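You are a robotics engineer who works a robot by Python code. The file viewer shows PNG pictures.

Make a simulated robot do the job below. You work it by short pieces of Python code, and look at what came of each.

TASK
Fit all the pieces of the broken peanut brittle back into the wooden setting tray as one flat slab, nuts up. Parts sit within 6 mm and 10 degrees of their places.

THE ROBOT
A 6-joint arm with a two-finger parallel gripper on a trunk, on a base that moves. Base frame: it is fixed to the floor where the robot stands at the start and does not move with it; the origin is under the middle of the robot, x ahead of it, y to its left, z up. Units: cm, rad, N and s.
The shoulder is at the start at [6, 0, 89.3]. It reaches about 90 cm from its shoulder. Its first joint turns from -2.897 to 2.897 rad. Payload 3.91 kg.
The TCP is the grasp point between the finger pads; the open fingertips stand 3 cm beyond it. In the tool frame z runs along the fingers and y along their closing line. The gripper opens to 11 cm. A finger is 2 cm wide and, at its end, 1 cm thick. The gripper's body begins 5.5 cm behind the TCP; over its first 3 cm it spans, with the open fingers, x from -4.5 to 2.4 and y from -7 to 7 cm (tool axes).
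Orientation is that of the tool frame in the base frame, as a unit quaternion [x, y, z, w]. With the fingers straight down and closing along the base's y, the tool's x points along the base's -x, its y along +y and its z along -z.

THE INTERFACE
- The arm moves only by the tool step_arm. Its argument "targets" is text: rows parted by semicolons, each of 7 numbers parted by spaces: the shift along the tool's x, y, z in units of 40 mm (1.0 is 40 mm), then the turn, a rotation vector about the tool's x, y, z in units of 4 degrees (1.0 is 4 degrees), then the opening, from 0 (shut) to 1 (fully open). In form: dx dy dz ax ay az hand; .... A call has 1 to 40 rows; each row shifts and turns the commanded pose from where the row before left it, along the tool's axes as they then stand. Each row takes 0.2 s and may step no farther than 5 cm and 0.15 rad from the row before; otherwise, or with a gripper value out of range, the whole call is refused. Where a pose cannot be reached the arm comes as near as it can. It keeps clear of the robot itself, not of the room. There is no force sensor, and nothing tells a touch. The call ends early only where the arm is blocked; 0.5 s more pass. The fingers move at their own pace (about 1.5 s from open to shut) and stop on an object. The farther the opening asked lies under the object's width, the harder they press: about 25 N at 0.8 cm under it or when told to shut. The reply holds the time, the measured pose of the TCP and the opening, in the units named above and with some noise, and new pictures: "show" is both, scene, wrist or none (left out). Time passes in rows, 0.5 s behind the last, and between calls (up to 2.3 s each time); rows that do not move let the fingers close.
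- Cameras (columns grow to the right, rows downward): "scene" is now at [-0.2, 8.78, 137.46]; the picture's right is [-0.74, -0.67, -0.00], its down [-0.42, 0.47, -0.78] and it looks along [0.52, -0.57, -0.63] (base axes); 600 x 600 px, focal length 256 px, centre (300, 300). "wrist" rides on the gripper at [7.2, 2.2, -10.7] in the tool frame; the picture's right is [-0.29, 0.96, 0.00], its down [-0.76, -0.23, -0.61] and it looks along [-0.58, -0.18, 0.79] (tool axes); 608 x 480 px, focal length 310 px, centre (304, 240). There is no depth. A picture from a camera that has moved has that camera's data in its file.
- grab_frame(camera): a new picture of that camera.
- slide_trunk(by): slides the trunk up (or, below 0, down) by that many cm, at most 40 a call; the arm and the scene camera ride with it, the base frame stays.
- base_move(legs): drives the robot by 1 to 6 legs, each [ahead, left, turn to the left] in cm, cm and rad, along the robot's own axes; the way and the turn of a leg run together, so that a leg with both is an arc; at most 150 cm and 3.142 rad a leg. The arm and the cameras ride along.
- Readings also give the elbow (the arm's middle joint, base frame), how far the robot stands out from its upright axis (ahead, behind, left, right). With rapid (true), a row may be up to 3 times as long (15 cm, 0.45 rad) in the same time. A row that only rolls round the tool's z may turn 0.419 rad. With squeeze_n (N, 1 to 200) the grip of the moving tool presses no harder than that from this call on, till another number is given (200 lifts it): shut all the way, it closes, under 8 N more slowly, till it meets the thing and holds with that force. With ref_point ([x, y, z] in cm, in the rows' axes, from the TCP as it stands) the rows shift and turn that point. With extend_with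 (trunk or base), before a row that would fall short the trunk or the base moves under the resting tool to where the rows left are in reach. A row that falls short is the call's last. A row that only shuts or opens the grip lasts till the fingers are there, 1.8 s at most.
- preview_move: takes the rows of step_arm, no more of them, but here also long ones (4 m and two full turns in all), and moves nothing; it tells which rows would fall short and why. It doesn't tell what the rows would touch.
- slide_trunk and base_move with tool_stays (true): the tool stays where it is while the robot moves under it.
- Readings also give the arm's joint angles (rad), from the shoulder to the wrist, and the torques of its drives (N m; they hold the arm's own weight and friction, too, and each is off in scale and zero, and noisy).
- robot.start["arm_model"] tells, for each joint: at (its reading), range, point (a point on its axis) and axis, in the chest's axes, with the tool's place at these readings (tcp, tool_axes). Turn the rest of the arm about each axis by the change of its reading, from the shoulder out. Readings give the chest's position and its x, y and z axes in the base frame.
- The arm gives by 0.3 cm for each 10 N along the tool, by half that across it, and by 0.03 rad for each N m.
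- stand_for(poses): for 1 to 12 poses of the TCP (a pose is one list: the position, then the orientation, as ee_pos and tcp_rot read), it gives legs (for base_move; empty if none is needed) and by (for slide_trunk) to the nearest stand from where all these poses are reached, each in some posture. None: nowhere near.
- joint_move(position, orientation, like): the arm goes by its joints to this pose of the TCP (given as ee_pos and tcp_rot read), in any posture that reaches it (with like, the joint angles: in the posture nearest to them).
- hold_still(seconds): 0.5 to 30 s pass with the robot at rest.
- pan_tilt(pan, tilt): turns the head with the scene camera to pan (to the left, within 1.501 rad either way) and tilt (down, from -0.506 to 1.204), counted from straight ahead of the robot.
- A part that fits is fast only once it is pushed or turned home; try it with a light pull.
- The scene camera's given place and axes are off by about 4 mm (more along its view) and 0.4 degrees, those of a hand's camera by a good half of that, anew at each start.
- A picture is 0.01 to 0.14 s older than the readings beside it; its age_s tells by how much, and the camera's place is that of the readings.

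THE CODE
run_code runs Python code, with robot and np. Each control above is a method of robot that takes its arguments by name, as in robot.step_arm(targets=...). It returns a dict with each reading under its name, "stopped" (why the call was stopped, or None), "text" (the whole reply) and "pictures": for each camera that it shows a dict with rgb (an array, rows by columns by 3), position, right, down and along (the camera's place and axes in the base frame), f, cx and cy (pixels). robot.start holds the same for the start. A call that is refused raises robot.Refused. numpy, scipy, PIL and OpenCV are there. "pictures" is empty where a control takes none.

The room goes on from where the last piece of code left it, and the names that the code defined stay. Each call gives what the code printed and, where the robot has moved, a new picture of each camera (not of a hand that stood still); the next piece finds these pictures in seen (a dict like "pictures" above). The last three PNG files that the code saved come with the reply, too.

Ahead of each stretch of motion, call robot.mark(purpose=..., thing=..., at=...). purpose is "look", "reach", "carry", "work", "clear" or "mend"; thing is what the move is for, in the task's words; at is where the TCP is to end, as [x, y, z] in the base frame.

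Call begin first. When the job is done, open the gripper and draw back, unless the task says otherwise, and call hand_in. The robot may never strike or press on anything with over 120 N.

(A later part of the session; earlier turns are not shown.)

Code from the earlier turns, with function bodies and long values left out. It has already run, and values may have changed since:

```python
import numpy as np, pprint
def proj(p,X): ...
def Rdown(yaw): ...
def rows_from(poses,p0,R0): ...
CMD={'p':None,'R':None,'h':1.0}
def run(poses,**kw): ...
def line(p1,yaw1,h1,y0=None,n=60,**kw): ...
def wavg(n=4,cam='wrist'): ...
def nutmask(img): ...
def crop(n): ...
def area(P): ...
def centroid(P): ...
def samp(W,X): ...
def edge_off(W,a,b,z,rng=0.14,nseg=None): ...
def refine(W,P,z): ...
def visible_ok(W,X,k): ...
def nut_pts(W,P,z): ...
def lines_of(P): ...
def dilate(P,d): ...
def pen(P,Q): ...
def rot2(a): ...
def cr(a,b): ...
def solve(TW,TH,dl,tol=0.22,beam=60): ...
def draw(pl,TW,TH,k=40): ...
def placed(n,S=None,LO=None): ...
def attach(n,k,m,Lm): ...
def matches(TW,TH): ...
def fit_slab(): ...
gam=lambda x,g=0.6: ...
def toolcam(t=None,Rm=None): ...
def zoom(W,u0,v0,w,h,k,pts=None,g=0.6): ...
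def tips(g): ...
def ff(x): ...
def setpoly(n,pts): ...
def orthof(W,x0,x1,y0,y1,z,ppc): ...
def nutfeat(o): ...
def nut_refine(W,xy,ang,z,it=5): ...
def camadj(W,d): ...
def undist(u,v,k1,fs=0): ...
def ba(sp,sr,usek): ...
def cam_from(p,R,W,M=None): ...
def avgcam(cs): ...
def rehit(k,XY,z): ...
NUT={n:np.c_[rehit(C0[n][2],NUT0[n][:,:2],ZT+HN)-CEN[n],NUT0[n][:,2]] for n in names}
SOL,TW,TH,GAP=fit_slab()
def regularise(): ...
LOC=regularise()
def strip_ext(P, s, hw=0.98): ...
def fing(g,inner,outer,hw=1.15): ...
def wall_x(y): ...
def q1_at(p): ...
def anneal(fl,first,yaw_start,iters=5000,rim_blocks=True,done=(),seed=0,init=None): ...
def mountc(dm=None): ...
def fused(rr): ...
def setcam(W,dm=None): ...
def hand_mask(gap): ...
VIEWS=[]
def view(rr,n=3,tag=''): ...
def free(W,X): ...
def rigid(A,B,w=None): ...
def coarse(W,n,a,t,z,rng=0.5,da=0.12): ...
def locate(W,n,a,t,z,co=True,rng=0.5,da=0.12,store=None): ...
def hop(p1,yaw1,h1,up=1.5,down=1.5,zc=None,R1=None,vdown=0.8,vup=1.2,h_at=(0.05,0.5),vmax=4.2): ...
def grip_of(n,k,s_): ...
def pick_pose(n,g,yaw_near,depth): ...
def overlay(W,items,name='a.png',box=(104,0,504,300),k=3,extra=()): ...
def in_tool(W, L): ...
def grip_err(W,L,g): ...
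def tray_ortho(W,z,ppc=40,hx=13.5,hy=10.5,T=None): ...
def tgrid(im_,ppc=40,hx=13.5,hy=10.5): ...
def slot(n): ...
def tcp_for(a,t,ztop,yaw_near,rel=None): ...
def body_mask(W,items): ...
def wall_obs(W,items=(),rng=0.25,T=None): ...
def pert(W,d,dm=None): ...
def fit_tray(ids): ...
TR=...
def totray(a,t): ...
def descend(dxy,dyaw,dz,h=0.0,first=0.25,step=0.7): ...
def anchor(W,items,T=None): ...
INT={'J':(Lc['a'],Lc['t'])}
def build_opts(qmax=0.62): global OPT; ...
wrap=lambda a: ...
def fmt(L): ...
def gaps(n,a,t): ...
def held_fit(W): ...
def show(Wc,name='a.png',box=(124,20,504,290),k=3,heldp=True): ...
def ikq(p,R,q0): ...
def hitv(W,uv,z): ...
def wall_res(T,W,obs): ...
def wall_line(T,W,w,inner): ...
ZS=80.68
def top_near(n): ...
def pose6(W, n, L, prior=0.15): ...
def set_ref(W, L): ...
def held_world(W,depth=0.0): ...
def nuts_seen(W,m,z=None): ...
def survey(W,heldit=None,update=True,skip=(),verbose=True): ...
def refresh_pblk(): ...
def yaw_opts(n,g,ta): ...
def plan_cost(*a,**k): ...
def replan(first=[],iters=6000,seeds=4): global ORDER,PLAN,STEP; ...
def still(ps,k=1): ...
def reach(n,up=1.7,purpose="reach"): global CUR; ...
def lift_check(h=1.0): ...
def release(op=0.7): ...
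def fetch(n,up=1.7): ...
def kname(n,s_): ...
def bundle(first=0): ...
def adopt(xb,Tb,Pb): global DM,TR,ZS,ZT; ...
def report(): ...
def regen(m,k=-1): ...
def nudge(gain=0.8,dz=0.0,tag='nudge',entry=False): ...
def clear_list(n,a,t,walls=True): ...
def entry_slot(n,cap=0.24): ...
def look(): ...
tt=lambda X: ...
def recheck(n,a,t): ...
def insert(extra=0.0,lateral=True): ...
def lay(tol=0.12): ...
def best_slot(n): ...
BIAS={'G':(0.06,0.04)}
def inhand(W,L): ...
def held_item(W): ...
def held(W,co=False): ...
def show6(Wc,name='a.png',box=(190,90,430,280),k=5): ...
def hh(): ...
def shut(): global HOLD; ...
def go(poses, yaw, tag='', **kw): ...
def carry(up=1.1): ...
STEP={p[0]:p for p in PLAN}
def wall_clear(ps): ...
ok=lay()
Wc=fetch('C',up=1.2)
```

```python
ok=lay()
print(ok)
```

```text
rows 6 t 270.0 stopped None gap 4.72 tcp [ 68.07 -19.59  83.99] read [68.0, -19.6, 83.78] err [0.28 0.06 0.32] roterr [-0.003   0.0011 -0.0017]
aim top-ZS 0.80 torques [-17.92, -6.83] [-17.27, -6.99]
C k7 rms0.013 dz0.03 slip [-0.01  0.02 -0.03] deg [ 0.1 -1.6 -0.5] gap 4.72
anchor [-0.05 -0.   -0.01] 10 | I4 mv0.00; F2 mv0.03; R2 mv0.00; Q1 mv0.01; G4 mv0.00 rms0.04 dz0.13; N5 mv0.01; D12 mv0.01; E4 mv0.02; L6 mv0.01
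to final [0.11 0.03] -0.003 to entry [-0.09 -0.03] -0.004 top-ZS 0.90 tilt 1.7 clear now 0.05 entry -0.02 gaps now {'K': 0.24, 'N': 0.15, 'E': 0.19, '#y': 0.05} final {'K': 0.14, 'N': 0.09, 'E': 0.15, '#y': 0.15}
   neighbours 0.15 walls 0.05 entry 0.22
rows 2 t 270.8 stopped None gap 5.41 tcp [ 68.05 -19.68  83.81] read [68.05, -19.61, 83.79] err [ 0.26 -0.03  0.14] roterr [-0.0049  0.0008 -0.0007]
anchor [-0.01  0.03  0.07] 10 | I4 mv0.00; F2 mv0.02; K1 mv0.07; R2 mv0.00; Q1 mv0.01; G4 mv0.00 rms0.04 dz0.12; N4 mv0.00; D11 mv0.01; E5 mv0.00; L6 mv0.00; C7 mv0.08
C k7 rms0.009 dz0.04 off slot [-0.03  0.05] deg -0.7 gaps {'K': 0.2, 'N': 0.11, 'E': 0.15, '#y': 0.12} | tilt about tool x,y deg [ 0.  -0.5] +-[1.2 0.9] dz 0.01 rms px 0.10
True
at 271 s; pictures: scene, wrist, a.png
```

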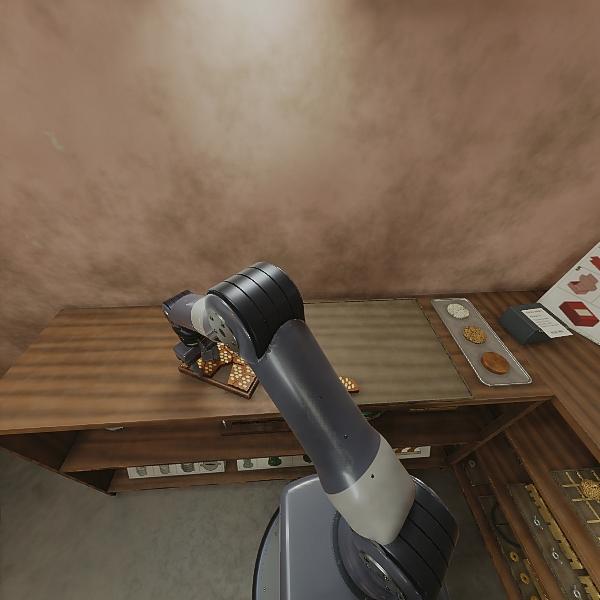

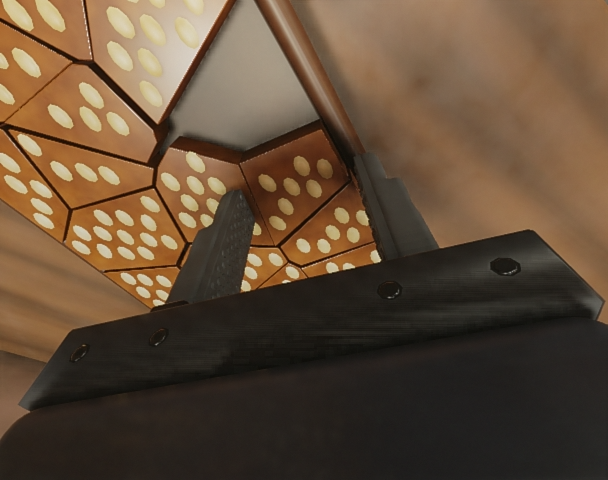

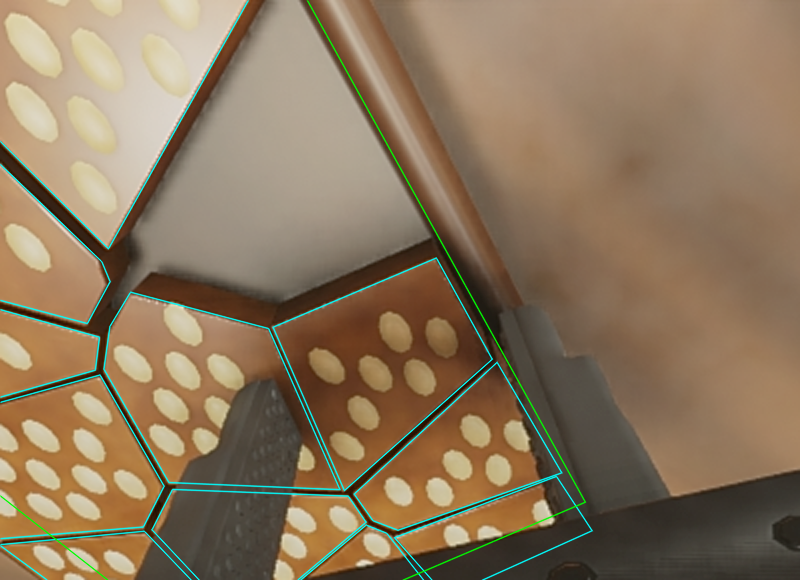

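```python
import inspect
print(STEP['O']); print(BIAS.get('O'))
report()
```

```text
('O', {'k': 4, 's': np.float64(-0.2999999999999987), 'kind': 'tip', 'mar': np.float64(0.8986766080274358), 'sl': 0, 'w': np.float64(6.251739115397939), 'c': array([-0.45474305, -0.57650694]), 'ey': array([0.24447878, 0.96965464]), 'ex': array([ 0.96965464, -0.24447878]), 'blk': {'G', '#', 'N'}, 'pblk': set(), 'q': np.float64(0.1708222587796382), 'ok': [True, True], 'xo': 0.381323391972563}, np.float64(-0.24672252089899982), np.float64(1.1943000614690158), 2, np.float64(32.85287132466364))
None
J off [-0.03  0.09] deg -0.5 {'K': 0.07, 'P': 0.11, 'E': 0.25, 'B': 0.02, '#x': 0.04}
I off [-0.06  0.04] deg -0.4 {'F': 0.16, 'M': 0.36, 'Q': 0.24, 'G': 0.17, 'N': 0.19, 'D': 0.12}
A off [0.11 0.03] deg 0.2 {'H': 0.1, 'L': 0.12, '#x': -0.03, '#y': 0.11}
F off [-0.01  0.01] deg -0.5 {'I': 0.16, 'M': 0.1, 'Q': 0.14, 'G': 0.29, 'D': 0.19, '#y': 0.04}
K off [-0.11 -0.01] deg -0.4 {'J': 0.07, 'R': 0.23, 'N': 0.22, 'D': 0.24, 'E': 0.19, 'B': 0.03, 'C': 0.2}
P off [0.   0.06] deg 2.7 {'J': 0.11, 'E': 0.06, '#x': -0.02, '#y': 0.09}
M off [-0.07  0.07] deg -0.5 {'I': 0.36, 'F': 0.1, 'H': 0.4, 'Q': 0.16, '#x': 0.13, '#y': 0.01}
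H off [ 0.05 -0.04] deg -0.0 {'A': 0.1, 'M': 0.4, 'Q': 0.12, 'G': 0.21, 'L': 0.1, '#x': 0.04}
R off [-0.02  0.04] deg -0.0 {'K': 0.23, 'D': 0.17, 'B': 0.13, '#y': 0.05}
Q off [ 0.06 -0.02] deg -1.4 {'I': 0.24, 'F': 0.14, 'M': 0.16, 'H': 0.12, 'G': 0.01, '#x': 0.13}
G off [0.16 0.17] deg 0.5 {'I': 0.17, 'F': 0.29, 'H': 0.21, 'Q': 0.01, 'N': 0.44, 'L': 0.35}
N off [-0.04 -0.02] deg -0.6 {'I': 0.19, 'K': 0.22, 'G': 0.44, 'D': 0.17, 'E': 0.4, 'C': 0.11}
D off [-0.02 -0.01] deg -0.8 {'I': 0.12, 'F': 0.19, 'K': 0.24, 'R': 0.17, 'N': 0.17, '#y': 0.08}
E off [-0.05 -0.03] deg 0.8 {'J': 0.25, 'K': 0.19, 'P': 0.06, 'N': 0.4, 'C': 0.15, '#y': 0.03}
B off [ 0.04 -0.07] deg -0.6 {'J': 0.02, 'K': 0.03, 'R': 0.13, '#x': 0.11, '#y': 0.14}
L off [ 0.14 -0.02] deg -0.1 {'A': 0.12, 'H': 0.1, 'G': 0.35, '#y': 0.06}
C off [-0.03  0.05] deg -0.7 {'K': 0.2, 'N': 0.11, 'E': 0.15, '#y': 0.12}
at 271 s; pictures: none, as the robot has not moved
```

```python
a,t=best_slot('O');print(a,t,gaps('O',a,t))
a2,t2=entry_slot('O');print(a2,t2,gaps('O',a2,t2), t2-t)
print(slot('O'))
```

```text
-4.840943408773439 [ 66.44266702 -24.12906452] {'G': 0.3, 'N': 0.15, 'L': 0.24, 'C': 0.23, '#y': 0.16}
-4.847031857876316 [ 66.37198588 -24.11528496] {'G': 0.35, 'N': 0.23, 'L': 0.23, 'C': 0.26, '#y': 0.07} [-0.07068114  0.01377957]
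(np.float64(-4.838921730110039), array([ 66.38914304, -24.06048303]))
at 271 s; pictures: none, as the robot has not moved
```

```python
Wc=fetch('O',up=1.4)
show6(Wc,k=4)
```

```text
rows 18 t 275.2 stopped None gap 7.45 tcp [ 62.48 -59.32  82.84] read [62.61, -59.25, 82.79] err [0.03 0.02 0.33] roterr [-0.0014  0.0007 -0.0013]
O k10 rms0.021 dz0.13 off [-0.04  0.04] grip err [-0.04  0.01] 0.002 depth 0.54
rows 4 t 276.5 stopped None gap 6.18 tcp [ 62.46 -59.37  82.57] read [62.57, -59.36, 82.72] err [ 0.06 -0.04  0.2 ] roterr [-0.0028  0.0023 -0.0039]
O k10 rms0.028 dz0.15 took 1.3 s gap-w -0.07 grip err [-0.04  0.01] -0.002 depth 0.71
rows 2 t 277.4 stopped None gap 6.18 tcp [ 62.72 -59.49  83.56] read [62.67, -59.36, 83.55] err [ 0.31 -0.16  0.19] roterr [-0.0027  0.0024 -0.0043]
O k10 rms0.031 dz0.13 slip [-0.01 -0.    0.01] deg [-0.  -0.1 -0. ] gap change 0.00
rows 17 t 280.9 stopped None gap 6.18 tcp [ 66.87 -24.44  84.86] read [66.93, -24.55, 84.9] err [ 0.11  0.19 -0.01] roterr [ 0.0017  0.0043 -0.0079]
O k10 rms0.033 dz0.12 slip [-0.01  0.    0.01] deg [-0.2  0.4 -0. ] gap 6.18
anchor [ 0.06 -0.    0.08] 3 | I4 mv0.01; A3 mv0.01; F8 mv0.01; M6 mv0.02; H6 mv0.02; Q4 mv0.00; G4 mv0.01 rms0.04 dz0.11; N3 mv0.02; D5 mv0.01; L9 mv0.01; C2 mv0.02
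to final [ 0.03 -0.13] 0.014 to entry [-0.03 -0.13] 0.006 top-ZS 2.03 tilt 0.6 clear now 0.04 entry 0.08 gaps now {'G': 0.4, 'N': 0.15, 'L': 0.35, 'C': 0.13, '#y': 0.04} final {'G': 0.3, 'N': 0.16, 'L': 0.23, 'C': 0.23, '#y': 0.16}
   neighbours 0.13 walls 0.04 entry 0.23
at 281 s; pictures: scene, wrist, a.png
```

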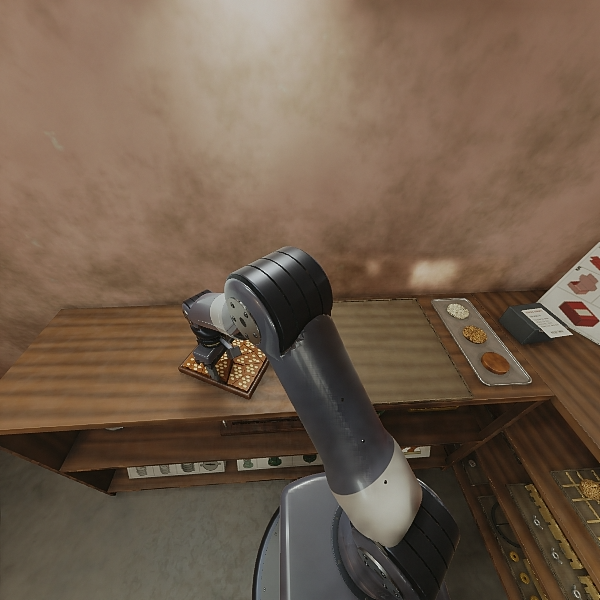

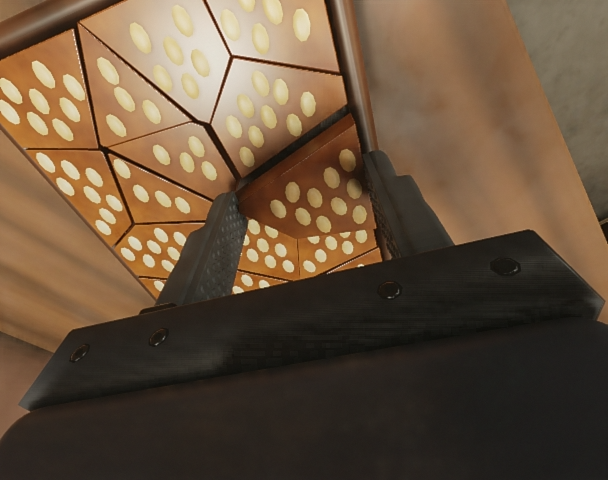

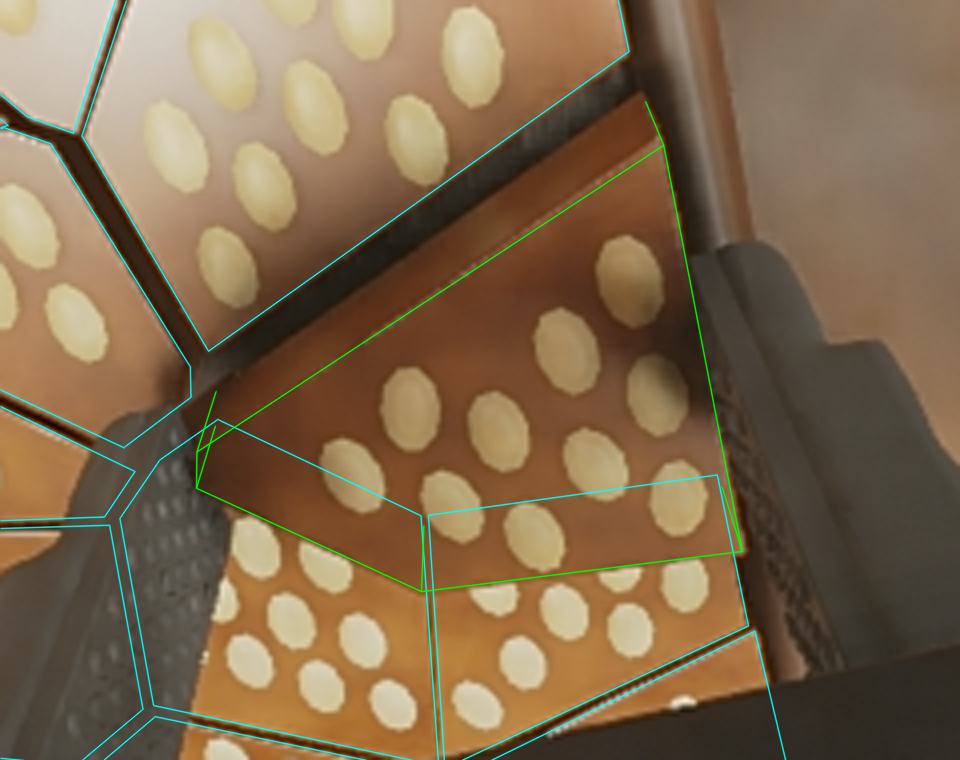

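```python
ok=lay()
print(ok)
```

```text
rows 6 t 282.2 stopped None gap 6.18 tcp [ 66.99 -24.7   83.89] read [67.02, -24.71, 83.72] err [0.2  0.06 0.21] roterr [ 0.0016  0.0022 -0.0036]
aim top-ZS 0.84 torques [-15.1, -7.13] [-16.11, -5.96]
O k10 rms0.025 dz0.06 slip [-0.02  0.    0.  ] deg [-0.2  1.5  0.1] gap 6.18
anchor [ 0.01 -0.03 -0.07] 5 | I3 mv0.01; A3 mv0.01; F8 mv0.01; M6 mv0.01; H6 mv0.01; Q4 mv0.00; G4 mv0.00 rms0.04 dz0.08; N4 mv0.01; D5 mv0.01; L7 mv0.02; C2 mv0.02
to final [-0.02  0.13] -0.002 to entry [-0.08  0.13] -0.009 top-ZS 0.79 tilt 1.6 clear now 0.13 entry 0.08 gaps now {'G': 0.19, 'N': 0.18, 'L': 0.13, 'C': 0.34, '#y': 0.23} final {'G': 0.3, 'N': 0.15, 'L': 0.25, 'C': 0.24, '#y': 0.16}
   neighbours 0.13 walls 0.23 entry 0.23
nudge [-0.02  0.1 ] -0.0 0.0
rows 2 t 282.7 stopped None gap 6.18 tcp [ 67.03 -24.58  83.65] read [67.06, -24.59, 83.63] err [ 0.25  0.08 -0.03] roterr [-0.0028  0.0013 -0.0039]
O k10 rms0.024 dz0.06 slip [-0.02  0.    0.  ] deg [-0.2  1.4  0.1] gap 6.18
anchor [ 0.03 -0.    0.05] 4 | I3 mv0.01; A3 mv0.01; F8 mv0.01; M6 mv0.01; H5 mv0.00; Q4 mv0.01; G4 mv0.01 rms0.04 dz0.07; N3 mv0.13; D5 mv0.01; L8 mv0.04; C2 mv0.03
to final [-0.08  0.  ] 0.0 to entry [-0.09 -0.01] -0.002 top-ZS 0.75 tilt 1.6 clear now 0.15 entry 0.16 gaps now {'G': 0.23, 'N': 0.15, 'L': 0.27, 'C': 0.17, '#y': 0.25} final {'G': 0.29, 'N': 0.22, 'L': 0.27, 'C': 0.21, '#y': 0.17}
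   neighbours 0.15 walls 0.25 entry 0.23
rows 2 t 283.7 stopped None gap 6.87 tcp [ 66.98 -24.63  83.65] read [66.94, -24.54, 83.71] err [ 0.21  0.03 -0.02] roterr [-0.0016 -0.0024 -0.0044]
anchor [0.03 0.   0.01] 3 | I3 mv0.02; A3 mv0.01; F8 mv0.01; M6 mv0.01; H5 mv0.01; Q4 mv0.01; G4 mv0.01 rms0.04 dz0.09; N4 mv0.20; D2 mv0.04; L9 mv0.02; C2 mv0.03; O10 mv0.07
O k10 rms0.012 dz0.06 off slot [0.05 0.1 ] deg -0.5 gaps {'G': 0.25, 'N': 0.4, 'L': 0.21, 'C': 0.24, '#y': 0.17} | tilt about tool x,y deg [-0.4 -0.7] +-[0.7 0.8] dz 0.04 rms px 0.10
True
at 284 s; pictures: scene, wrist, a.png
```

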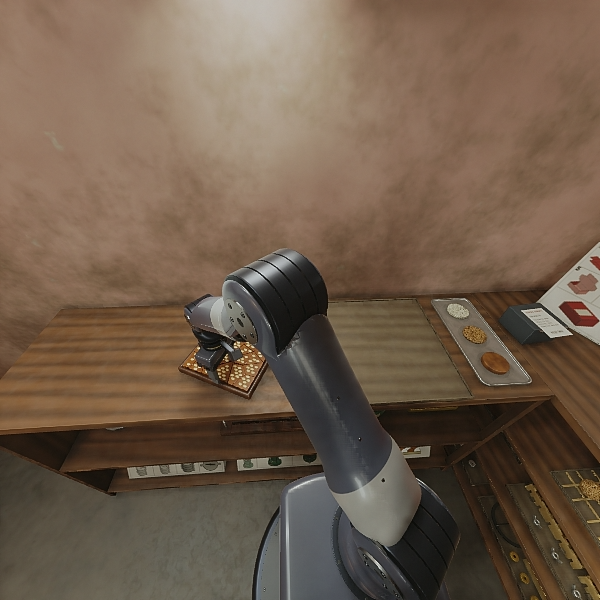

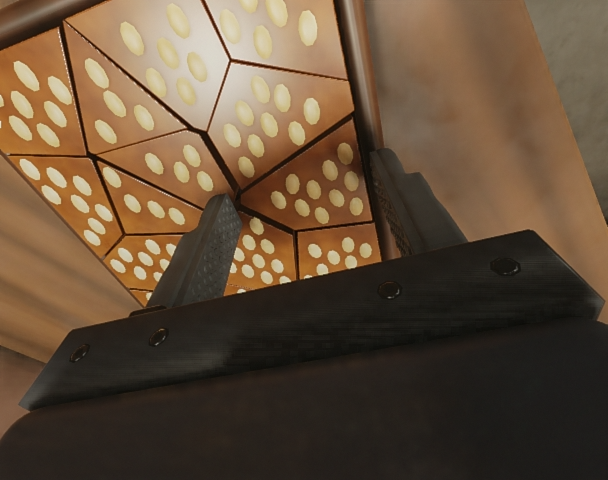

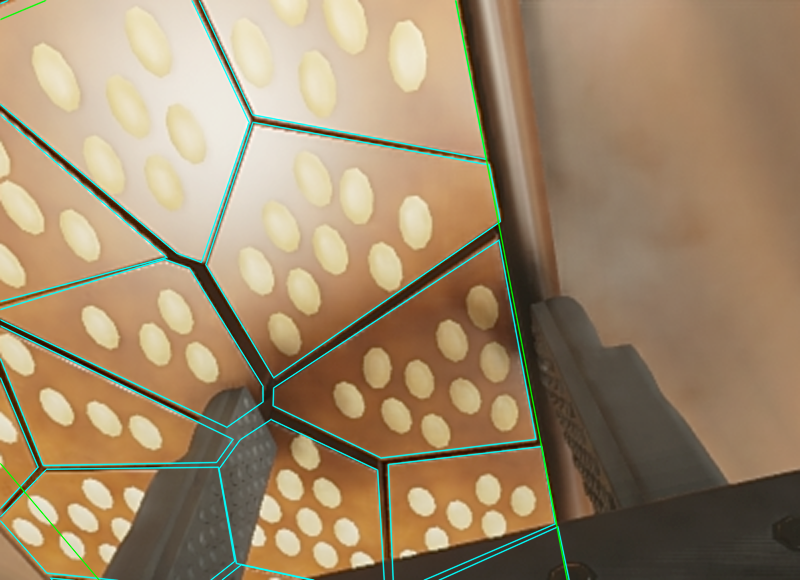

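```python
report()
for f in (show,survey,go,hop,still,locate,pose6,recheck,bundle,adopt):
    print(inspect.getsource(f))
print(CMD['p'],CMD['yaw'],CMD['h'])
print(VIEWS[-1].keys())
```

```text
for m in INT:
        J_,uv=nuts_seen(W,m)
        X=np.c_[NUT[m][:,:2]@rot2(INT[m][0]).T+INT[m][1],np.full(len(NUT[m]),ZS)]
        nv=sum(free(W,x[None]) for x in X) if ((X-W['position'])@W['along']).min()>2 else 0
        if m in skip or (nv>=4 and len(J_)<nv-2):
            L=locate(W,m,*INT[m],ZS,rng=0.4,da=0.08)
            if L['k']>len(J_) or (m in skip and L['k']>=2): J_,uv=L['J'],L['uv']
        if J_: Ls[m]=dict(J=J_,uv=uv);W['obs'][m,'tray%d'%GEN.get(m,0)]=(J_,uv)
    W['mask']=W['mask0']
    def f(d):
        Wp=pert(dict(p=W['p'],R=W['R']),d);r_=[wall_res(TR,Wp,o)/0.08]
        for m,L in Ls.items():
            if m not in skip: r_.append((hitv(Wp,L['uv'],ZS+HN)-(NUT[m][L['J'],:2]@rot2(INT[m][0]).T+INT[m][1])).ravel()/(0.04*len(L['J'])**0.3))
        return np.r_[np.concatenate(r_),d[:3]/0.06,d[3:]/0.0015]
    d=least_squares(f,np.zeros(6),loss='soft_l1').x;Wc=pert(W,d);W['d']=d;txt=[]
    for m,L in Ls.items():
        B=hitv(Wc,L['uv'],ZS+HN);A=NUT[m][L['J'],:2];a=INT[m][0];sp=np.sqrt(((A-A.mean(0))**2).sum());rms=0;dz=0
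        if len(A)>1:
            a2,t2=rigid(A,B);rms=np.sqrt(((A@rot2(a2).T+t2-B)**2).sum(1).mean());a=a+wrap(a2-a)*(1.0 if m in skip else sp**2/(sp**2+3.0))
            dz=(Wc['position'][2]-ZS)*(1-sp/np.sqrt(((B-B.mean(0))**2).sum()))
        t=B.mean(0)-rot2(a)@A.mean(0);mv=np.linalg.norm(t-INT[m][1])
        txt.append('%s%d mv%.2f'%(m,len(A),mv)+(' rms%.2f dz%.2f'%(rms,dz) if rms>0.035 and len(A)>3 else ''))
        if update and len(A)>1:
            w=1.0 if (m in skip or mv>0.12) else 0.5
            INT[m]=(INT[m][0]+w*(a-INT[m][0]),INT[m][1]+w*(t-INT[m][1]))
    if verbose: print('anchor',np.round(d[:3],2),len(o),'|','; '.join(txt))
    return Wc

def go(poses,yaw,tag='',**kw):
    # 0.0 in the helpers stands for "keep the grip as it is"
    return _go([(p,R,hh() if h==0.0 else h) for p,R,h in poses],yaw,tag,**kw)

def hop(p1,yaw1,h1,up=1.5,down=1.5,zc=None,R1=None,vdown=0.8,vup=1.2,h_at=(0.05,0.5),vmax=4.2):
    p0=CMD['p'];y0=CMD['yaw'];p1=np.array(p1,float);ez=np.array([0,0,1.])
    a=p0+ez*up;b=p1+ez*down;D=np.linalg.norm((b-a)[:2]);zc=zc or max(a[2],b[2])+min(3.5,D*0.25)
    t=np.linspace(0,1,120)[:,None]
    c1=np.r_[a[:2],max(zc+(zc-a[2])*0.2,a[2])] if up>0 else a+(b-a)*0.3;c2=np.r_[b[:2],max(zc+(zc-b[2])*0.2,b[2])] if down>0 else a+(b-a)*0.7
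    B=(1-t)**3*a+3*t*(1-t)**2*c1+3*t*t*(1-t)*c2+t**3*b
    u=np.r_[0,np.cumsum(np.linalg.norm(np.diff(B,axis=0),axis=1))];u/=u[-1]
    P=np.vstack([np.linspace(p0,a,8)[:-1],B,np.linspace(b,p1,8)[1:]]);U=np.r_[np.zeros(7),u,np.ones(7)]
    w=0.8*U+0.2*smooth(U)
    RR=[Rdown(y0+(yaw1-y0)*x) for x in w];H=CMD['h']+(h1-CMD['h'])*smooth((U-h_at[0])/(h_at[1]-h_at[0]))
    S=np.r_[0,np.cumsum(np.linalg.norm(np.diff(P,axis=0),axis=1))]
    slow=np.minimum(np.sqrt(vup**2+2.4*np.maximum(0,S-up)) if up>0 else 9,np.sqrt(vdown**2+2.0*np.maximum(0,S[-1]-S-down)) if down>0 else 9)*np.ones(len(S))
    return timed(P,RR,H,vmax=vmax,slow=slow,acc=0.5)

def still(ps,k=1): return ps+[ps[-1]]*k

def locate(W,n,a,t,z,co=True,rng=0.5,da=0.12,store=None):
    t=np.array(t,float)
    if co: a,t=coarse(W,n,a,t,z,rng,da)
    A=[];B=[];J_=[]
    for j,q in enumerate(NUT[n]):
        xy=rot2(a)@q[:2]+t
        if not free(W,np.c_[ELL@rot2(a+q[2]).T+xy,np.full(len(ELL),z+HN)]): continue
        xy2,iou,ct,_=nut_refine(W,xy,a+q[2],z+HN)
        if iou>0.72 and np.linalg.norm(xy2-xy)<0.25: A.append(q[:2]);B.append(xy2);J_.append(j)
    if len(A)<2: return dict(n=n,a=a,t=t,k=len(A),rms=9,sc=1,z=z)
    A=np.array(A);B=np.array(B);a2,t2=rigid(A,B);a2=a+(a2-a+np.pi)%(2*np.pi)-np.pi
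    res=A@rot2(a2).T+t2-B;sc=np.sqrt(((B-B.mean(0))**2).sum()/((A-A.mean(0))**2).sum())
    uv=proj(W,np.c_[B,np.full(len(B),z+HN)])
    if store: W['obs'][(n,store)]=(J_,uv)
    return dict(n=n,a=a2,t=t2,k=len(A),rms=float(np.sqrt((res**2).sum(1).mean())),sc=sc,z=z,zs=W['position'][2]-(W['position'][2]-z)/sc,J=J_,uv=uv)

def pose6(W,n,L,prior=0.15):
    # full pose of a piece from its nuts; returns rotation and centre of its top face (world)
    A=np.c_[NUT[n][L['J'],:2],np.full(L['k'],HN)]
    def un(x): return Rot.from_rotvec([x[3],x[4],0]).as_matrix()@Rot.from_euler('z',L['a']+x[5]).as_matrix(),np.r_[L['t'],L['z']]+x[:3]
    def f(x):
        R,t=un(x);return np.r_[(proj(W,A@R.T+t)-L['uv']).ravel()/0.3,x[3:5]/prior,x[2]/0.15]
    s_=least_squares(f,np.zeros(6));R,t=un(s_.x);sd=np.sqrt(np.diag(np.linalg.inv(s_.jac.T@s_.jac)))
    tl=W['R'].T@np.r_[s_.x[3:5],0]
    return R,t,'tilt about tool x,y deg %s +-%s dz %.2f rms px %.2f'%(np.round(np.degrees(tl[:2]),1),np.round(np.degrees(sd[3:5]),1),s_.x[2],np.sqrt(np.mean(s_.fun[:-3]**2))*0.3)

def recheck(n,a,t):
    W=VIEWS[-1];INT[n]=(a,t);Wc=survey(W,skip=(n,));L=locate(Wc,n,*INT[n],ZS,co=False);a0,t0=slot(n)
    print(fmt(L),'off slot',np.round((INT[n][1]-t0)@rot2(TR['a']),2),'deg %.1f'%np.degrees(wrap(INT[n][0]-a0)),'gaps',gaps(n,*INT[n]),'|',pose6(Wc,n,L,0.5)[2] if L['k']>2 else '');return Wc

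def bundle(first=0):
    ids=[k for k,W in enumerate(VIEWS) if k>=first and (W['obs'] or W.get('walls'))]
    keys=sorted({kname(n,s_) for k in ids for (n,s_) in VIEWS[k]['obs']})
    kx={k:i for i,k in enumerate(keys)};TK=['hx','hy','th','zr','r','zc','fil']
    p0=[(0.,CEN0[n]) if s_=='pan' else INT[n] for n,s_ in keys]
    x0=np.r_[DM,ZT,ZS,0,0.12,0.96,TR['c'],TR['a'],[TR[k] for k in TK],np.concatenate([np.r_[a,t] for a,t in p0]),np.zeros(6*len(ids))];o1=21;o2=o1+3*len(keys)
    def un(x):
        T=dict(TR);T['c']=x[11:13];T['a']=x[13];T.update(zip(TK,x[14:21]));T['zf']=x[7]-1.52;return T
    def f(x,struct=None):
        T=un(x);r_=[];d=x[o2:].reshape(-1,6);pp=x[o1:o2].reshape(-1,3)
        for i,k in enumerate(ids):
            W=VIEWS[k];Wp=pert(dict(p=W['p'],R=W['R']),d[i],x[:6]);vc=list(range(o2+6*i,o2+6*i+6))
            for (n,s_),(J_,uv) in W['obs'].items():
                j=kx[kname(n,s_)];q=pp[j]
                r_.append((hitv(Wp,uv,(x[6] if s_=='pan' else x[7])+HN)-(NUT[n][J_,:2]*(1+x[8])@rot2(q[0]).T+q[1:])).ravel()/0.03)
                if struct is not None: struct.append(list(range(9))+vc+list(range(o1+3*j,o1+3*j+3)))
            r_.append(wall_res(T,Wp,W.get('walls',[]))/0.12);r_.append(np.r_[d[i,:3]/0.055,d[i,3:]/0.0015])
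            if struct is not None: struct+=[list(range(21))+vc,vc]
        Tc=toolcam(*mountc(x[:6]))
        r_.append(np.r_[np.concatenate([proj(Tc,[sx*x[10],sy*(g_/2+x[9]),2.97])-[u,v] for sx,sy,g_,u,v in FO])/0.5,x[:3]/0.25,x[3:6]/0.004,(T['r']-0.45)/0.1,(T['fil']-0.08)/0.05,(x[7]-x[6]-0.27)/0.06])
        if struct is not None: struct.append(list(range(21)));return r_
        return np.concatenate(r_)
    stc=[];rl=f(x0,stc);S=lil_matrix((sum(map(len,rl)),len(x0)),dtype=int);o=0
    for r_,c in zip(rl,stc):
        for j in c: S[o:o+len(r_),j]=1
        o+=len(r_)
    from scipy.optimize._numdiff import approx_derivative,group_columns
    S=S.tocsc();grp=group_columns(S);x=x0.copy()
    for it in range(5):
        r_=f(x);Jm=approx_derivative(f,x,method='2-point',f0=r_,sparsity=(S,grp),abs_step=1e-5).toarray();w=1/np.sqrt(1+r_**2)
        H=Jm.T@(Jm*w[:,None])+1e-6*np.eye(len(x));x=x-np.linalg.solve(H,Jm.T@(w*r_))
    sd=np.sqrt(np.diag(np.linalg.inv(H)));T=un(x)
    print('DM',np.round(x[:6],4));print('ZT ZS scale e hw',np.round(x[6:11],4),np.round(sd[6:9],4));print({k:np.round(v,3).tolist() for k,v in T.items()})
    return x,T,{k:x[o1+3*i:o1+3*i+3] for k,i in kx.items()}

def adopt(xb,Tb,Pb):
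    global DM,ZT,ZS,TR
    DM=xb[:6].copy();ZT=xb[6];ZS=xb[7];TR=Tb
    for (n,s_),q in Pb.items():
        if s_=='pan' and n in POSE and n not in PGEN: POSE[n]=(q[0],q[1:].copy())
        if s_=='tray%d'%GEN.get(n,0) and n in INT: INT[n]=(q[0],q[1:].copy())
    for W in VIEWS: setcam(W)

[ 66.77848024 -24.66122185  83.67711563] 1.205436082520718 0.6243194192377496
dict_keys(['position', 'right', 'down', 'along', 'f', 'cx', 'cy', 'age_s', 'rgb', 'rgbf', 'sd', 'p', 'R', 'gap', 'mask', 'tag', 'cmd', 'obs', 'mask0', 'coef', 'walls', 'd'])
at 284 s; pictures: none, as the robot has not moved
```

```python
report()
W0=VIEWS[-1]
cor=np.array([[sx*TW/2,sy*TH/2] for sx,sy in((-1,-1),(1,-1),(1,1),(-1,1))])@rot2(TR['a']).T+TR['c']
X=np.c_[cor,np.full(4,ZS)]
print(cor, TW,TH)
def vw(p,y):
    return pert(dict(p=np.array(p,float),R=Rdown(y)),np.zeros(6))
y0=CMD['yaw'];R0=Rdown(y0)
print(R0.round(2))
for yy in (y0,y0-0.3,y0-0.6,y0+0.3):
  R0=Rdown(yy)
  for h in (16,20,24):
    best=None
    for dx in np.arange(-10,10.1,1):
        for dy in np.arange(-10,10.1,1):
            p=CMD['p']+[dx,dy,h];uv=proj(vw(p,yy),X)
            # body edge of gripper in picture: from (70,330) to (535,230)
            lim=330-(uv[:,0]-70)*100/465
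            m=min(uv[:,1].min(),(lim-uv[:,1]).min(),uv[:,0].min(),(608-uv[:,0]).min())
            sc=min(m,18)-0.5*np.hypot(dx,dy)
            if best is None or sc>best[0]: best=(sc,m,dx,dy,uv.round())
    print(round(yy,2),h,best[1:4],best[4].tolist())
```

```text
J off [-0.03  0.09] deg -0.5 {'K': 0.07, 'P': 0.11, 'E': 0.25, 'B': 0.02, '#x': 0.04}
I off [-0.07  0.02] deg -0.4 {'F': 0.16, 'M': 0.35, 'Q': 0.25, 'G': 0.15, 'N': 0.15, 'D': 0.13}
A off [0.13 0.02] deg -0.0 {'H': 0.11, 'L': 0.09, '#x': -0.04, '#y': 0.11}
F off [-0.03  0.01] deg 0.1 {'I': 0.16, 'M': 0.12, 'Q': 0.14, 'G': 0.31, 'D': 0.15, '#y': 0.07}
K off [-0.11 -0.01] deg -0.4 {'J': 0.07, 'R': 0.23, 'N': 0.0, 'D': 0.23, 'E': 0.19, 'B': 0.03, 'C': 0.2}
P off [0.   0.06] deg 2.7 {'J': 0.11, 'E': 0.06, '#x': -0.02, '#y': 0.09}
M off [-0.07  0.04] deg -0.3 {'I': 0.35, 'F': 0.12, 'H': 0.4, 'Q': 0.14, 'G': 0.44, '#x': 0.15, '#y': 0.04}
H off [ 0.06 -0.04] deg -0.3 {'A': 0.11, 'M': 0.4, 'Q': 0.14, 'G': 0.22, 'L': 0.06, '#x': 0.01}
R off [-0.02  0.04] deg -0.0 {'K': 0.23, 'D': 0.15, 'B': 0.13, '#y': 0.05}
Q off [ 0.06 -0.03] deg -1.3 {'I': 0.25, 'F': 0.14, 'M': 0.14, 'H': 0.14, 'G': 0.03, '#x': 0.13}
G off [0.15 0.17] deg 0.7 {'I': 0.15, 'F': 0.31, 'M': 0.44, 'H': 0.22, 'Q': 0.03, 'L': 0.36, 'O': 0.25}
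N off [-0.18  0.19] deg -0.5 {'I': 0.15, 'K': 0.0, 'D': 0.01, 'C': 0.28, 'O': 0.4}
D off [-0.04 -0.01] deg -0.9 {'I': 0.13, 'F': 0.15, 'K': 0.23, 'R': 0.15, 'N': 0.01, '#y': 0.08}
E off [-0.05 -0.03] deg 0.8 {'J': 0.25, 'K': 0.19, 'P': 0.06, 'C': 0.15, '#y': 0.03}
B off [ 0.04 -0.07] deg -0.6 {'J': 0.02, 'K': 0.03, 'R': 0.13, '#x': 0.11, '#y': 0.14}
L off [ 0.18 -0.02] deg 0.4 {'A': 0.09, 'H': 0.06, 'G': 0.36, 'O': 0.21, '#y': 0.07}
C off [-0.03  0.04] deg -0.7 {'K': 0.2, 'N': 0.28, 'E': 0.15, 'O': 0.24, '#y': 0.11}
O off [0.05 0.1 ] deg -0.5 {'G': 0.25, 'N': 0.4, 'L': 0.21, 'C': 0.24, '#y': 0.17}
[[ 68.53291337 -11.6189404 ]
 [ 60.62548125 -31.79547292]
 [ 75.24802211 -37.52622716]
 [ 83.15545424 -17.34969464]] 21.670716353306577 15.705420894178753
[[-0.36 -0.93  0.  ]
 [-0.93  0.36  0.  ]
 [ 0.    0.   -1.  ]]
Traceback (most recent call last):
  File "code99", line 16, in <module>
    p=CMD['p']+[dx,dy,h];uv=proj(vw(p,yy),X)
                            ~~~~^^^^^^^^^^^^
  File "code2", line 12, in proj
    return np.stack([p['cx']+p['f']*(X@np.array(p['right']))/z, p['cy']+p['f']*(X@np.array(p['down']))/z],-1)
                     ~^^^^^^
KeyError: 'cx'
at 284 s; pictures: none, as the robot has not moved
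```

```python
def vw(p,y):
    d=pert(dict(p=np.array(p,float),R=Rdown(y)),np.zeros(6));d.update(cx=W0['cx'],cy=W0['cy'],f=W0['f']);return d
for yy in (y0,y0-0.3,y0-0.6,y0-0.9,y0+0.3):
  for h in (16,20,24):
    best=None
    for dx in np.arange(-12,12.1,1):
        for dy in np.arange(-12,12.1,1):
            p=CMD['p']+[dx,dy,h];uv=proj(vw(p,yy),X)
            lim=330-(uv[:,0]-70)*100/465
            m=min(uv[:,1].min(),(lim-uv[:,1]).min(),uv[:,0].min(),(608-uv[:,0]).min())
            sc=min(m,18)-0.5*np.hypot(dx,dy)
            if best is None or sc>best[0]: best=(sc,round(m),dx,dy,uv.round())
    print(round(yy,2),h,best[1:4],best[4].tolist())
```

```text
1.21 16 (18, np.float64(-1.0), np.float64(-3.0)) [[367.0, 234.0], [321.0, 18.0], [145.0, 81.0], [244.0, 262.0]]
1.21 20 (23, np.float64(-3.0), np.float64(-2.0)) [[344.0, 218.0], [294.0, 23.0], [140.0, 78.0], [232.0, 246.0]]
1.21 24 (21, np.float64(-3.0), np.float64(-2.0)) [[341.0, 203.0], [295.0, 21.0], [155.0, 71.0], [237.0, 229.0]]
0.91 16 (18, np.float64(-4.0), np.float64(1.0)) [[360.0, 214.0], [231.0, 18.0], [106.0, 131.0], [252.0, 271.0]]
0.91 20 (21, np.float64(-3.0), np.float64(-1.0)) [[373.0, 199.0], [265.0, 21.0], [147.0, 122.0], [271.0, 253.0]]
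0.91 24 (19, np.float64(-3.0), np.float64(-1.0)) [[367.0, 184.0], [269.0, 19.0], [161.0, 111.0], [274.0, 236.0]]
0.61 16 (18, np.float64(-3.0), np.float64(4.0)) [[370.0, 179.0], [177.0, 18.0], [109.0, 166.0], [280.0, 266.0]]
0.61 20 (20, np.float64(-2.0), np.float64(0.0)) [[399.0, 166.0], [239.0, 20.0], [164.0, 153.0], [312.0, 248.0]]
0.61 24 (19, np.float64(-2.0), np.float64(0.0)) [[391.0, 153.0], [246.0, 19.0], [176.0, 141.0], [311.0, 231.0]]
0.31 16 (20, np.float64(0.0), np.float64(0.0)) [[440.0, 127.0], [211.0, 21.0], [180.0, 188.0], [360.0, 248.0]]
0.31 20 (19, np.float64(0.0), np.float64(0.0)) [[426.0, 115.0], [221.0, 19.0], [191.0, 172.0], [356.0, 229.0]]
0.31 24 (18, np.float64(0.0), np.float64(0.0)) [[415.0, 105.0], [230.0, 18.0], [200.0, 159.0], [352.0, 213.0]]
1.51 16 (21, np.float64(0.0), np.float64(-3.0)) [[335.0, 242.0], [356.0, 24.0], [155.0, 21.0], [205.0, 241.0]]
1.51 20 (19, np.float64(0.0), np.float64(-3.0)) [[333.0, 224.0], [350.0, 22.0], [172.0, 19.0], [212.0, 223.0]]
1.51 24 (22, np.float64(-1.0), np.float64(-3.0)) [[324.0, 210.0], [335.0, 24.0], [177.0, 22.0], [213.0, 209.0]]
at 284 s; pictures: none, as the robot has not moved
```

```python
p0=CMD['p'].copy();y0=CMD['yaw'];h0=CMD['h']
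steps=[(0,0,0.6,h0),(0,0,1.8,h0),(-0.1,-0.2,3.8,0.70),(-0.3,-0.8,6.6,0.80),(-0.55,-1.6,9.8,0.90),(-0.8,-2.3,12.8,1.0),(-0.95,-2.8,15.0,1.0),(-1,-3,16,1.0)]
ps=still([(p0+np.array(s[:3]),Rdown(y0),s[3]) for s in steps])
pv=robot.preview_move(targets=rows_from(ps,CMD['p'],CMD['R']))['text'];print(pv[:100]);assert pv.startswith('every')
robot.mark(purpose="clear", thing="brittle slab in the setting tray", at=list(map(float,ps[-1][0])))
W=go(ps,y0,'clear')
from PIL import Image
im=Image.fromarray(np.asarray(W['rgb']).astype(np.uint8)).crop((110,0,410,290)).resize((1200,1160),Image.LANCZOS);im.save('fin.png')
```

```text
every row is in reach
rows 9 t 285.7 stopped None gap 11.01 tcp [ 65.98 -27.67  99.77] read [66.18, -27.72, 99.79] err [ 0.2  -0.01  0.09] roterr [-0.0029 -0.0009 -0.0031]
at 286 s; pictures: scene, wrist, fin.png
```

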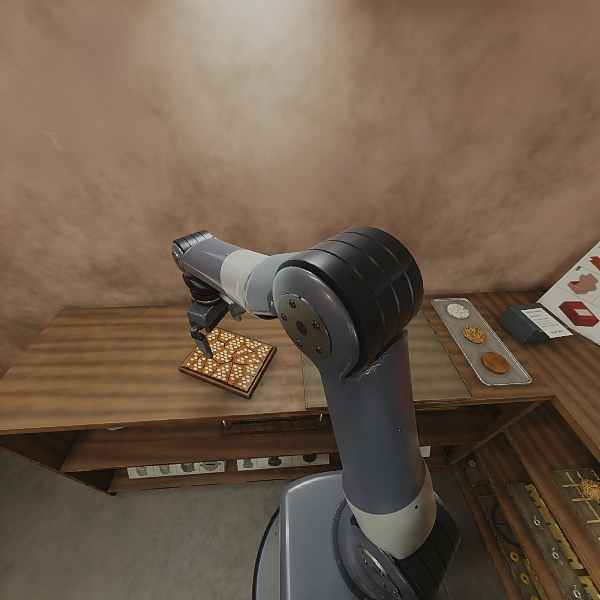

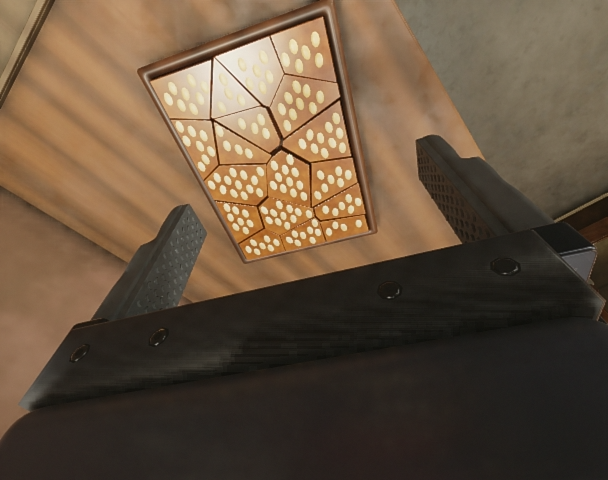

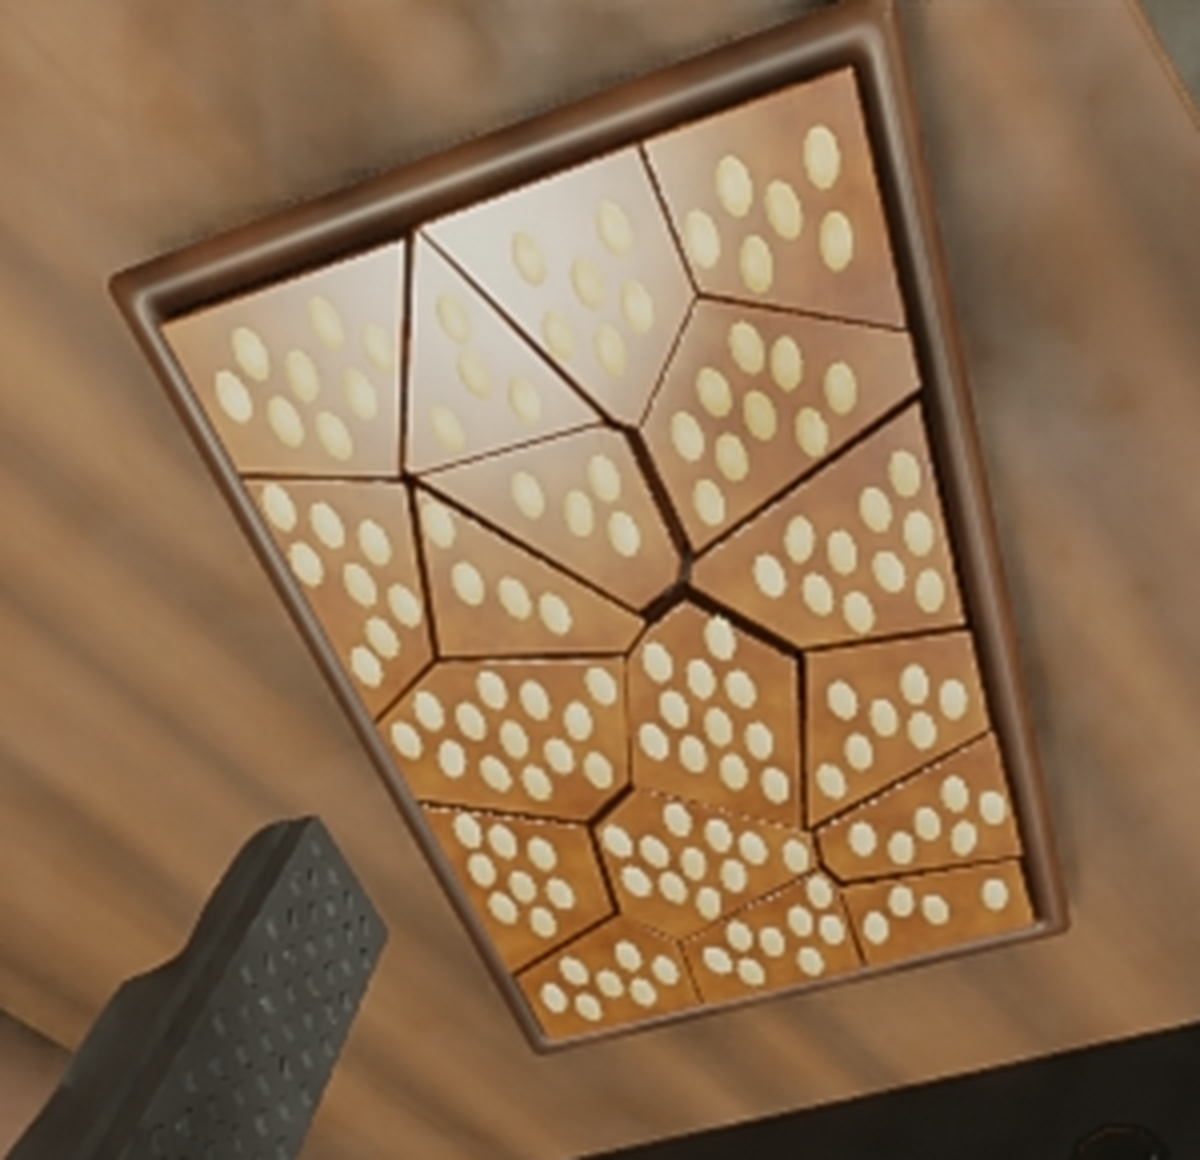

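```python
Wc=survey(W)
xb,Tb,Pb=bundle();adopt(xb,Tb,Pb);TR['r']=0.02;ZRIM=ZS-0.38
Wc=survey(W,verbose=False)
worst=0
for n in sorted(INT):
    L=locate(Wc,n,*INT[n],ZS,co=False);a0,t0=slot(n)
    P=LOC[n]@rot2(L['a']).T+L['t'];P0=LOC[n]@rot2(a0).T+t0
    print(n,'nuts %d/%d'%(L['k'],len(NUT[n])),'off mm %.1f'%(10*np.linalg.norm(L['t']-t0)),'worst corner %.1f'%(10*np.linalg.norm(P-P0,axis=1).max()),'deg %.1f'%np.degrees(wrap(L['a']-a0)),'| model off %.1f'%(10*np.linalg.norm(INT[n][1]-t0)),'%.1f'%np.degrees(wrap(INT[n][0]-a0)),'rms %.3f'%L['rms'])
show(Wc,k=4,box=(120,0,400,280),heldp=False)
```

```text
anchor [-0.04  0.04  0.12] 52 | J8 mv0.06; I4 mv0.02; A6 mv0.01; F8 mv0.02; K11 mv0.02; P4 mv0.02; M8 mv0.02; H6 mv0.00; R8 mv0.01; Q4 mv0.02; G4 mv0.01 rms0.04 dz0.35; N11 mv0.02; D12 mv0.04; E6 mv0.02; B7 mv0.06; L9 mv0.01; C7 mv0.01; O10 mv0.02
DM [-0.2043 -0.0534 -0.0055 -0.0052  0.0012 -0.0023]
ZT ZS scale e hw [8.03631e+01 8.06463e+01 4.00000e-04 1.01400e-01 9.58000e-01] [0.0317 0.0282 0.0008]
{'c': [71.892, -24.559], 'a': -1.944, 'hx': 10.814, 'hy': 7.815, 'th': 1.07, 'zf': 79.126, 'zr': 79.802, 'r': 0.032, 'zc': 78.332, 'fil': 0.087}
A nuts 6/6 off mm 1.5 worst corner 1.5 deg -0.1 | model off 1.4 0.2 rms 0.007
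B nuts 7/7 off mm 0.5 worst corner 0.5 deg 0.1 | model off 0.5 -0.1 rms 0.008
C nuts 7/7 off mm 0.5 worst corner 0.8 deg -0.5 | model off 0.6 -0.6 rms 0.006
D nuts 12/12 off mm 0.2 worst corner 0.4 deg -0.5 | model off 0.1 -0.6 rms 0.006
E nuts 6/6 off mm 0.3 worst corner 0.8 deg 1.1 | model off 0.3 0.9 rms 0.017
F nuts 8/8 off mm 0.2 worst corner 0.3 deg 0.2 | model off 0.3 0.3 rms 0.023
G nuts 4/4 off mm 2.5 worst corner 2.6 deg 0.5 | model off 2.4 0.2 rms 0.044
H nuts 6/6 off mm 0.7 worst corner 0.7 deg -0.1 | model off 0.7 -0.1 rms 0.019
I nuts 4/4 off mm 0.6 worst corner 1.0 deg -0.6 | model off 0.6 -0.4 rms 0.005
J nuts 8/8 off mm 0.2 worst corner 0.3 deg -0.1 | model off 0.3 -0.2 rms 0.013
K nuts 11/11 off mm 1.2 worst corner 1.6 deg 0.9 | model off 1.2 0.8 rms 0.010
L nuts 9/9 off mm 1.8 worst corner 2.4 deg 1.1 | model off 1.7 0.7 rms 0.012
M nuts 8/8 off mm 0.9 worst corner 1.1 deg -0.4 | model off 0.9 -0.3 rms 0.023
N nuts 11/11 off mm 2.7 worst corner 2.8 deg 0.3 | model off 2.7 0.2 rms 0.007
O nuts 10/10 off mm 1.4 worst corner 1.7 deg -0.5 | model off 1.4 -0.5 rms 0.009
P nuts 4/4 off mm 0.5 worst corner 1.8 deg 2.8 | model off 0.5 2.7 rms 0.010
Q nuts 4/4 off mm 0.6 worst corner 1.2 deg -1.3 | model off 0.6 -1.4 rms 0.029
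R nuts 8/8 off mm 0.2 worst corner 0.4 deg -0.3 | model off 0.4 -0.2 rms 0.010
at 286 s; pictures: a.png
```

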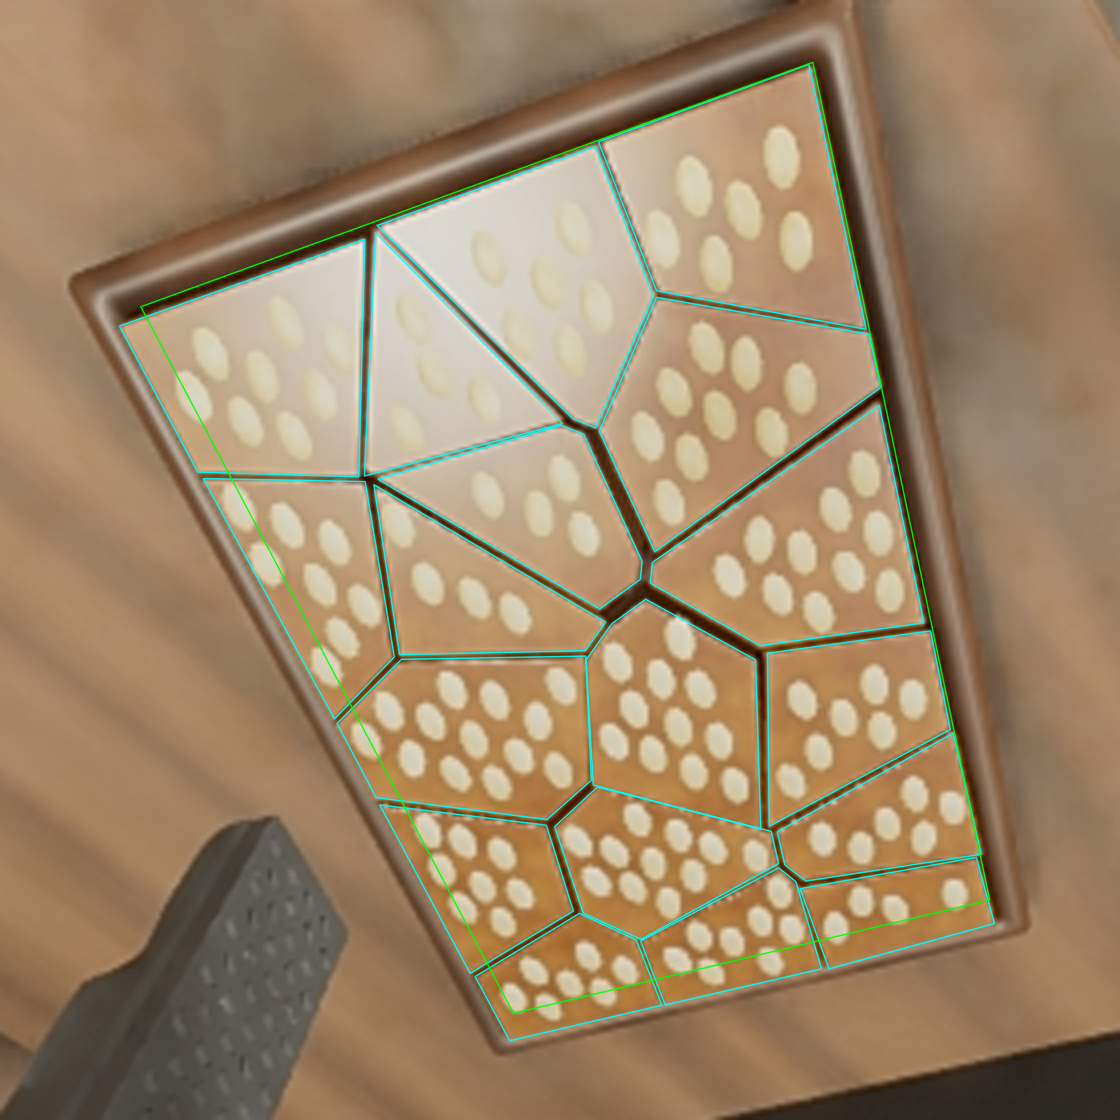

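```python
fr=[robot.grab_frame(camera='scene')['pictures']['scene'] for _ in range(6)]
av=np.mean([np.asarray(f['rgb'],float) for f in fr],0)
Image.fromarray(av.astype(np.uint8)).crop((165,310,295,410)).resize((1170,900),Image.LANCZOS).save('sc.png')
for n in sorted(INT):
    L=locate(Wc,n,*INT[n],ZS,co=False);print(n,pose6(Wc,n,L)[2])
```

```text
A tilt about tool x,y deg [0.6 1.5] +-[5.2 5.4] dz 0.01 rms px 0.06
B tilt about tool x,y deg [-0.3 -0. ] +-[2.3 1.5] dz -0.02 rms px 0.04
C tilt about tool x,y deg [0.5 0.5] +-[2.4 1.8] dz 0.01 rms px 0.03
D tilt about tool x,y deg [-0.1  0.4] +-[1.3 1.2] dz -0.02 rms px 0.03
E tilt about tool x,y deg [0.1 2.4] +-[2.8 2.5] dz 0.01 rms px 0.05
F tilt about tool x,y deg [1.3 2.6] +-[1.9 2.4] dz 0.08 rms px 0.13
G tilt about tool x,y deg [-1.2 -9.2] +-[5.3 5.3] dz 0.05 rms px 0.22
H tilt about tool x,y deg [-2.6 -3.2] +-[3.8 3.4] dz -0.00 rms px 0.12
I tilt about tool x,y deg [ 0.4 -0.8] +-[6.1 5.4] dz -0.01 rms px 0.03
J tilt about tool x,y deg [ 0.1 -0.9] +-[2.  1.4] dz 0.03 rms px 0.05
K tilt about tool x,y deg [0.3 0.6] +-[1.4 1.3] dz 0.02 rms px 0.05
L tilt about tool x,y deg [-0.5 -1.3] +-[3.2 2.3] dz 0.04 rms px 0.08
M tilt about tool x,y deg [-1.9  0.7] +-[2.  1.4] dz 0.01 rms px 0.14
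N tilt about tool x,y deg [ 0.7 -0. ] +-[1.2 1.5] dz -0.01 rms px 0.04
O tilt about tool x,y deg [ 0.1 -0.4] +-[1.8 2. ] dz 0.05 rms px 0.05
P tilt about tool x,y deg [-0.4 -0.9] +-[5.3 4.2] dz 0.02 rms px 0.04
Q tilt about tool x,y deg [-1.  -4.3] +-[4.5 3.3] dz 0.05 rms px 0.21
R tilt about tool x,y deg [ 0.4 -0.5] +-[1.5 1.9] dz 0.02 rms px 0.04
at 286 s; pictures: sc.png
```

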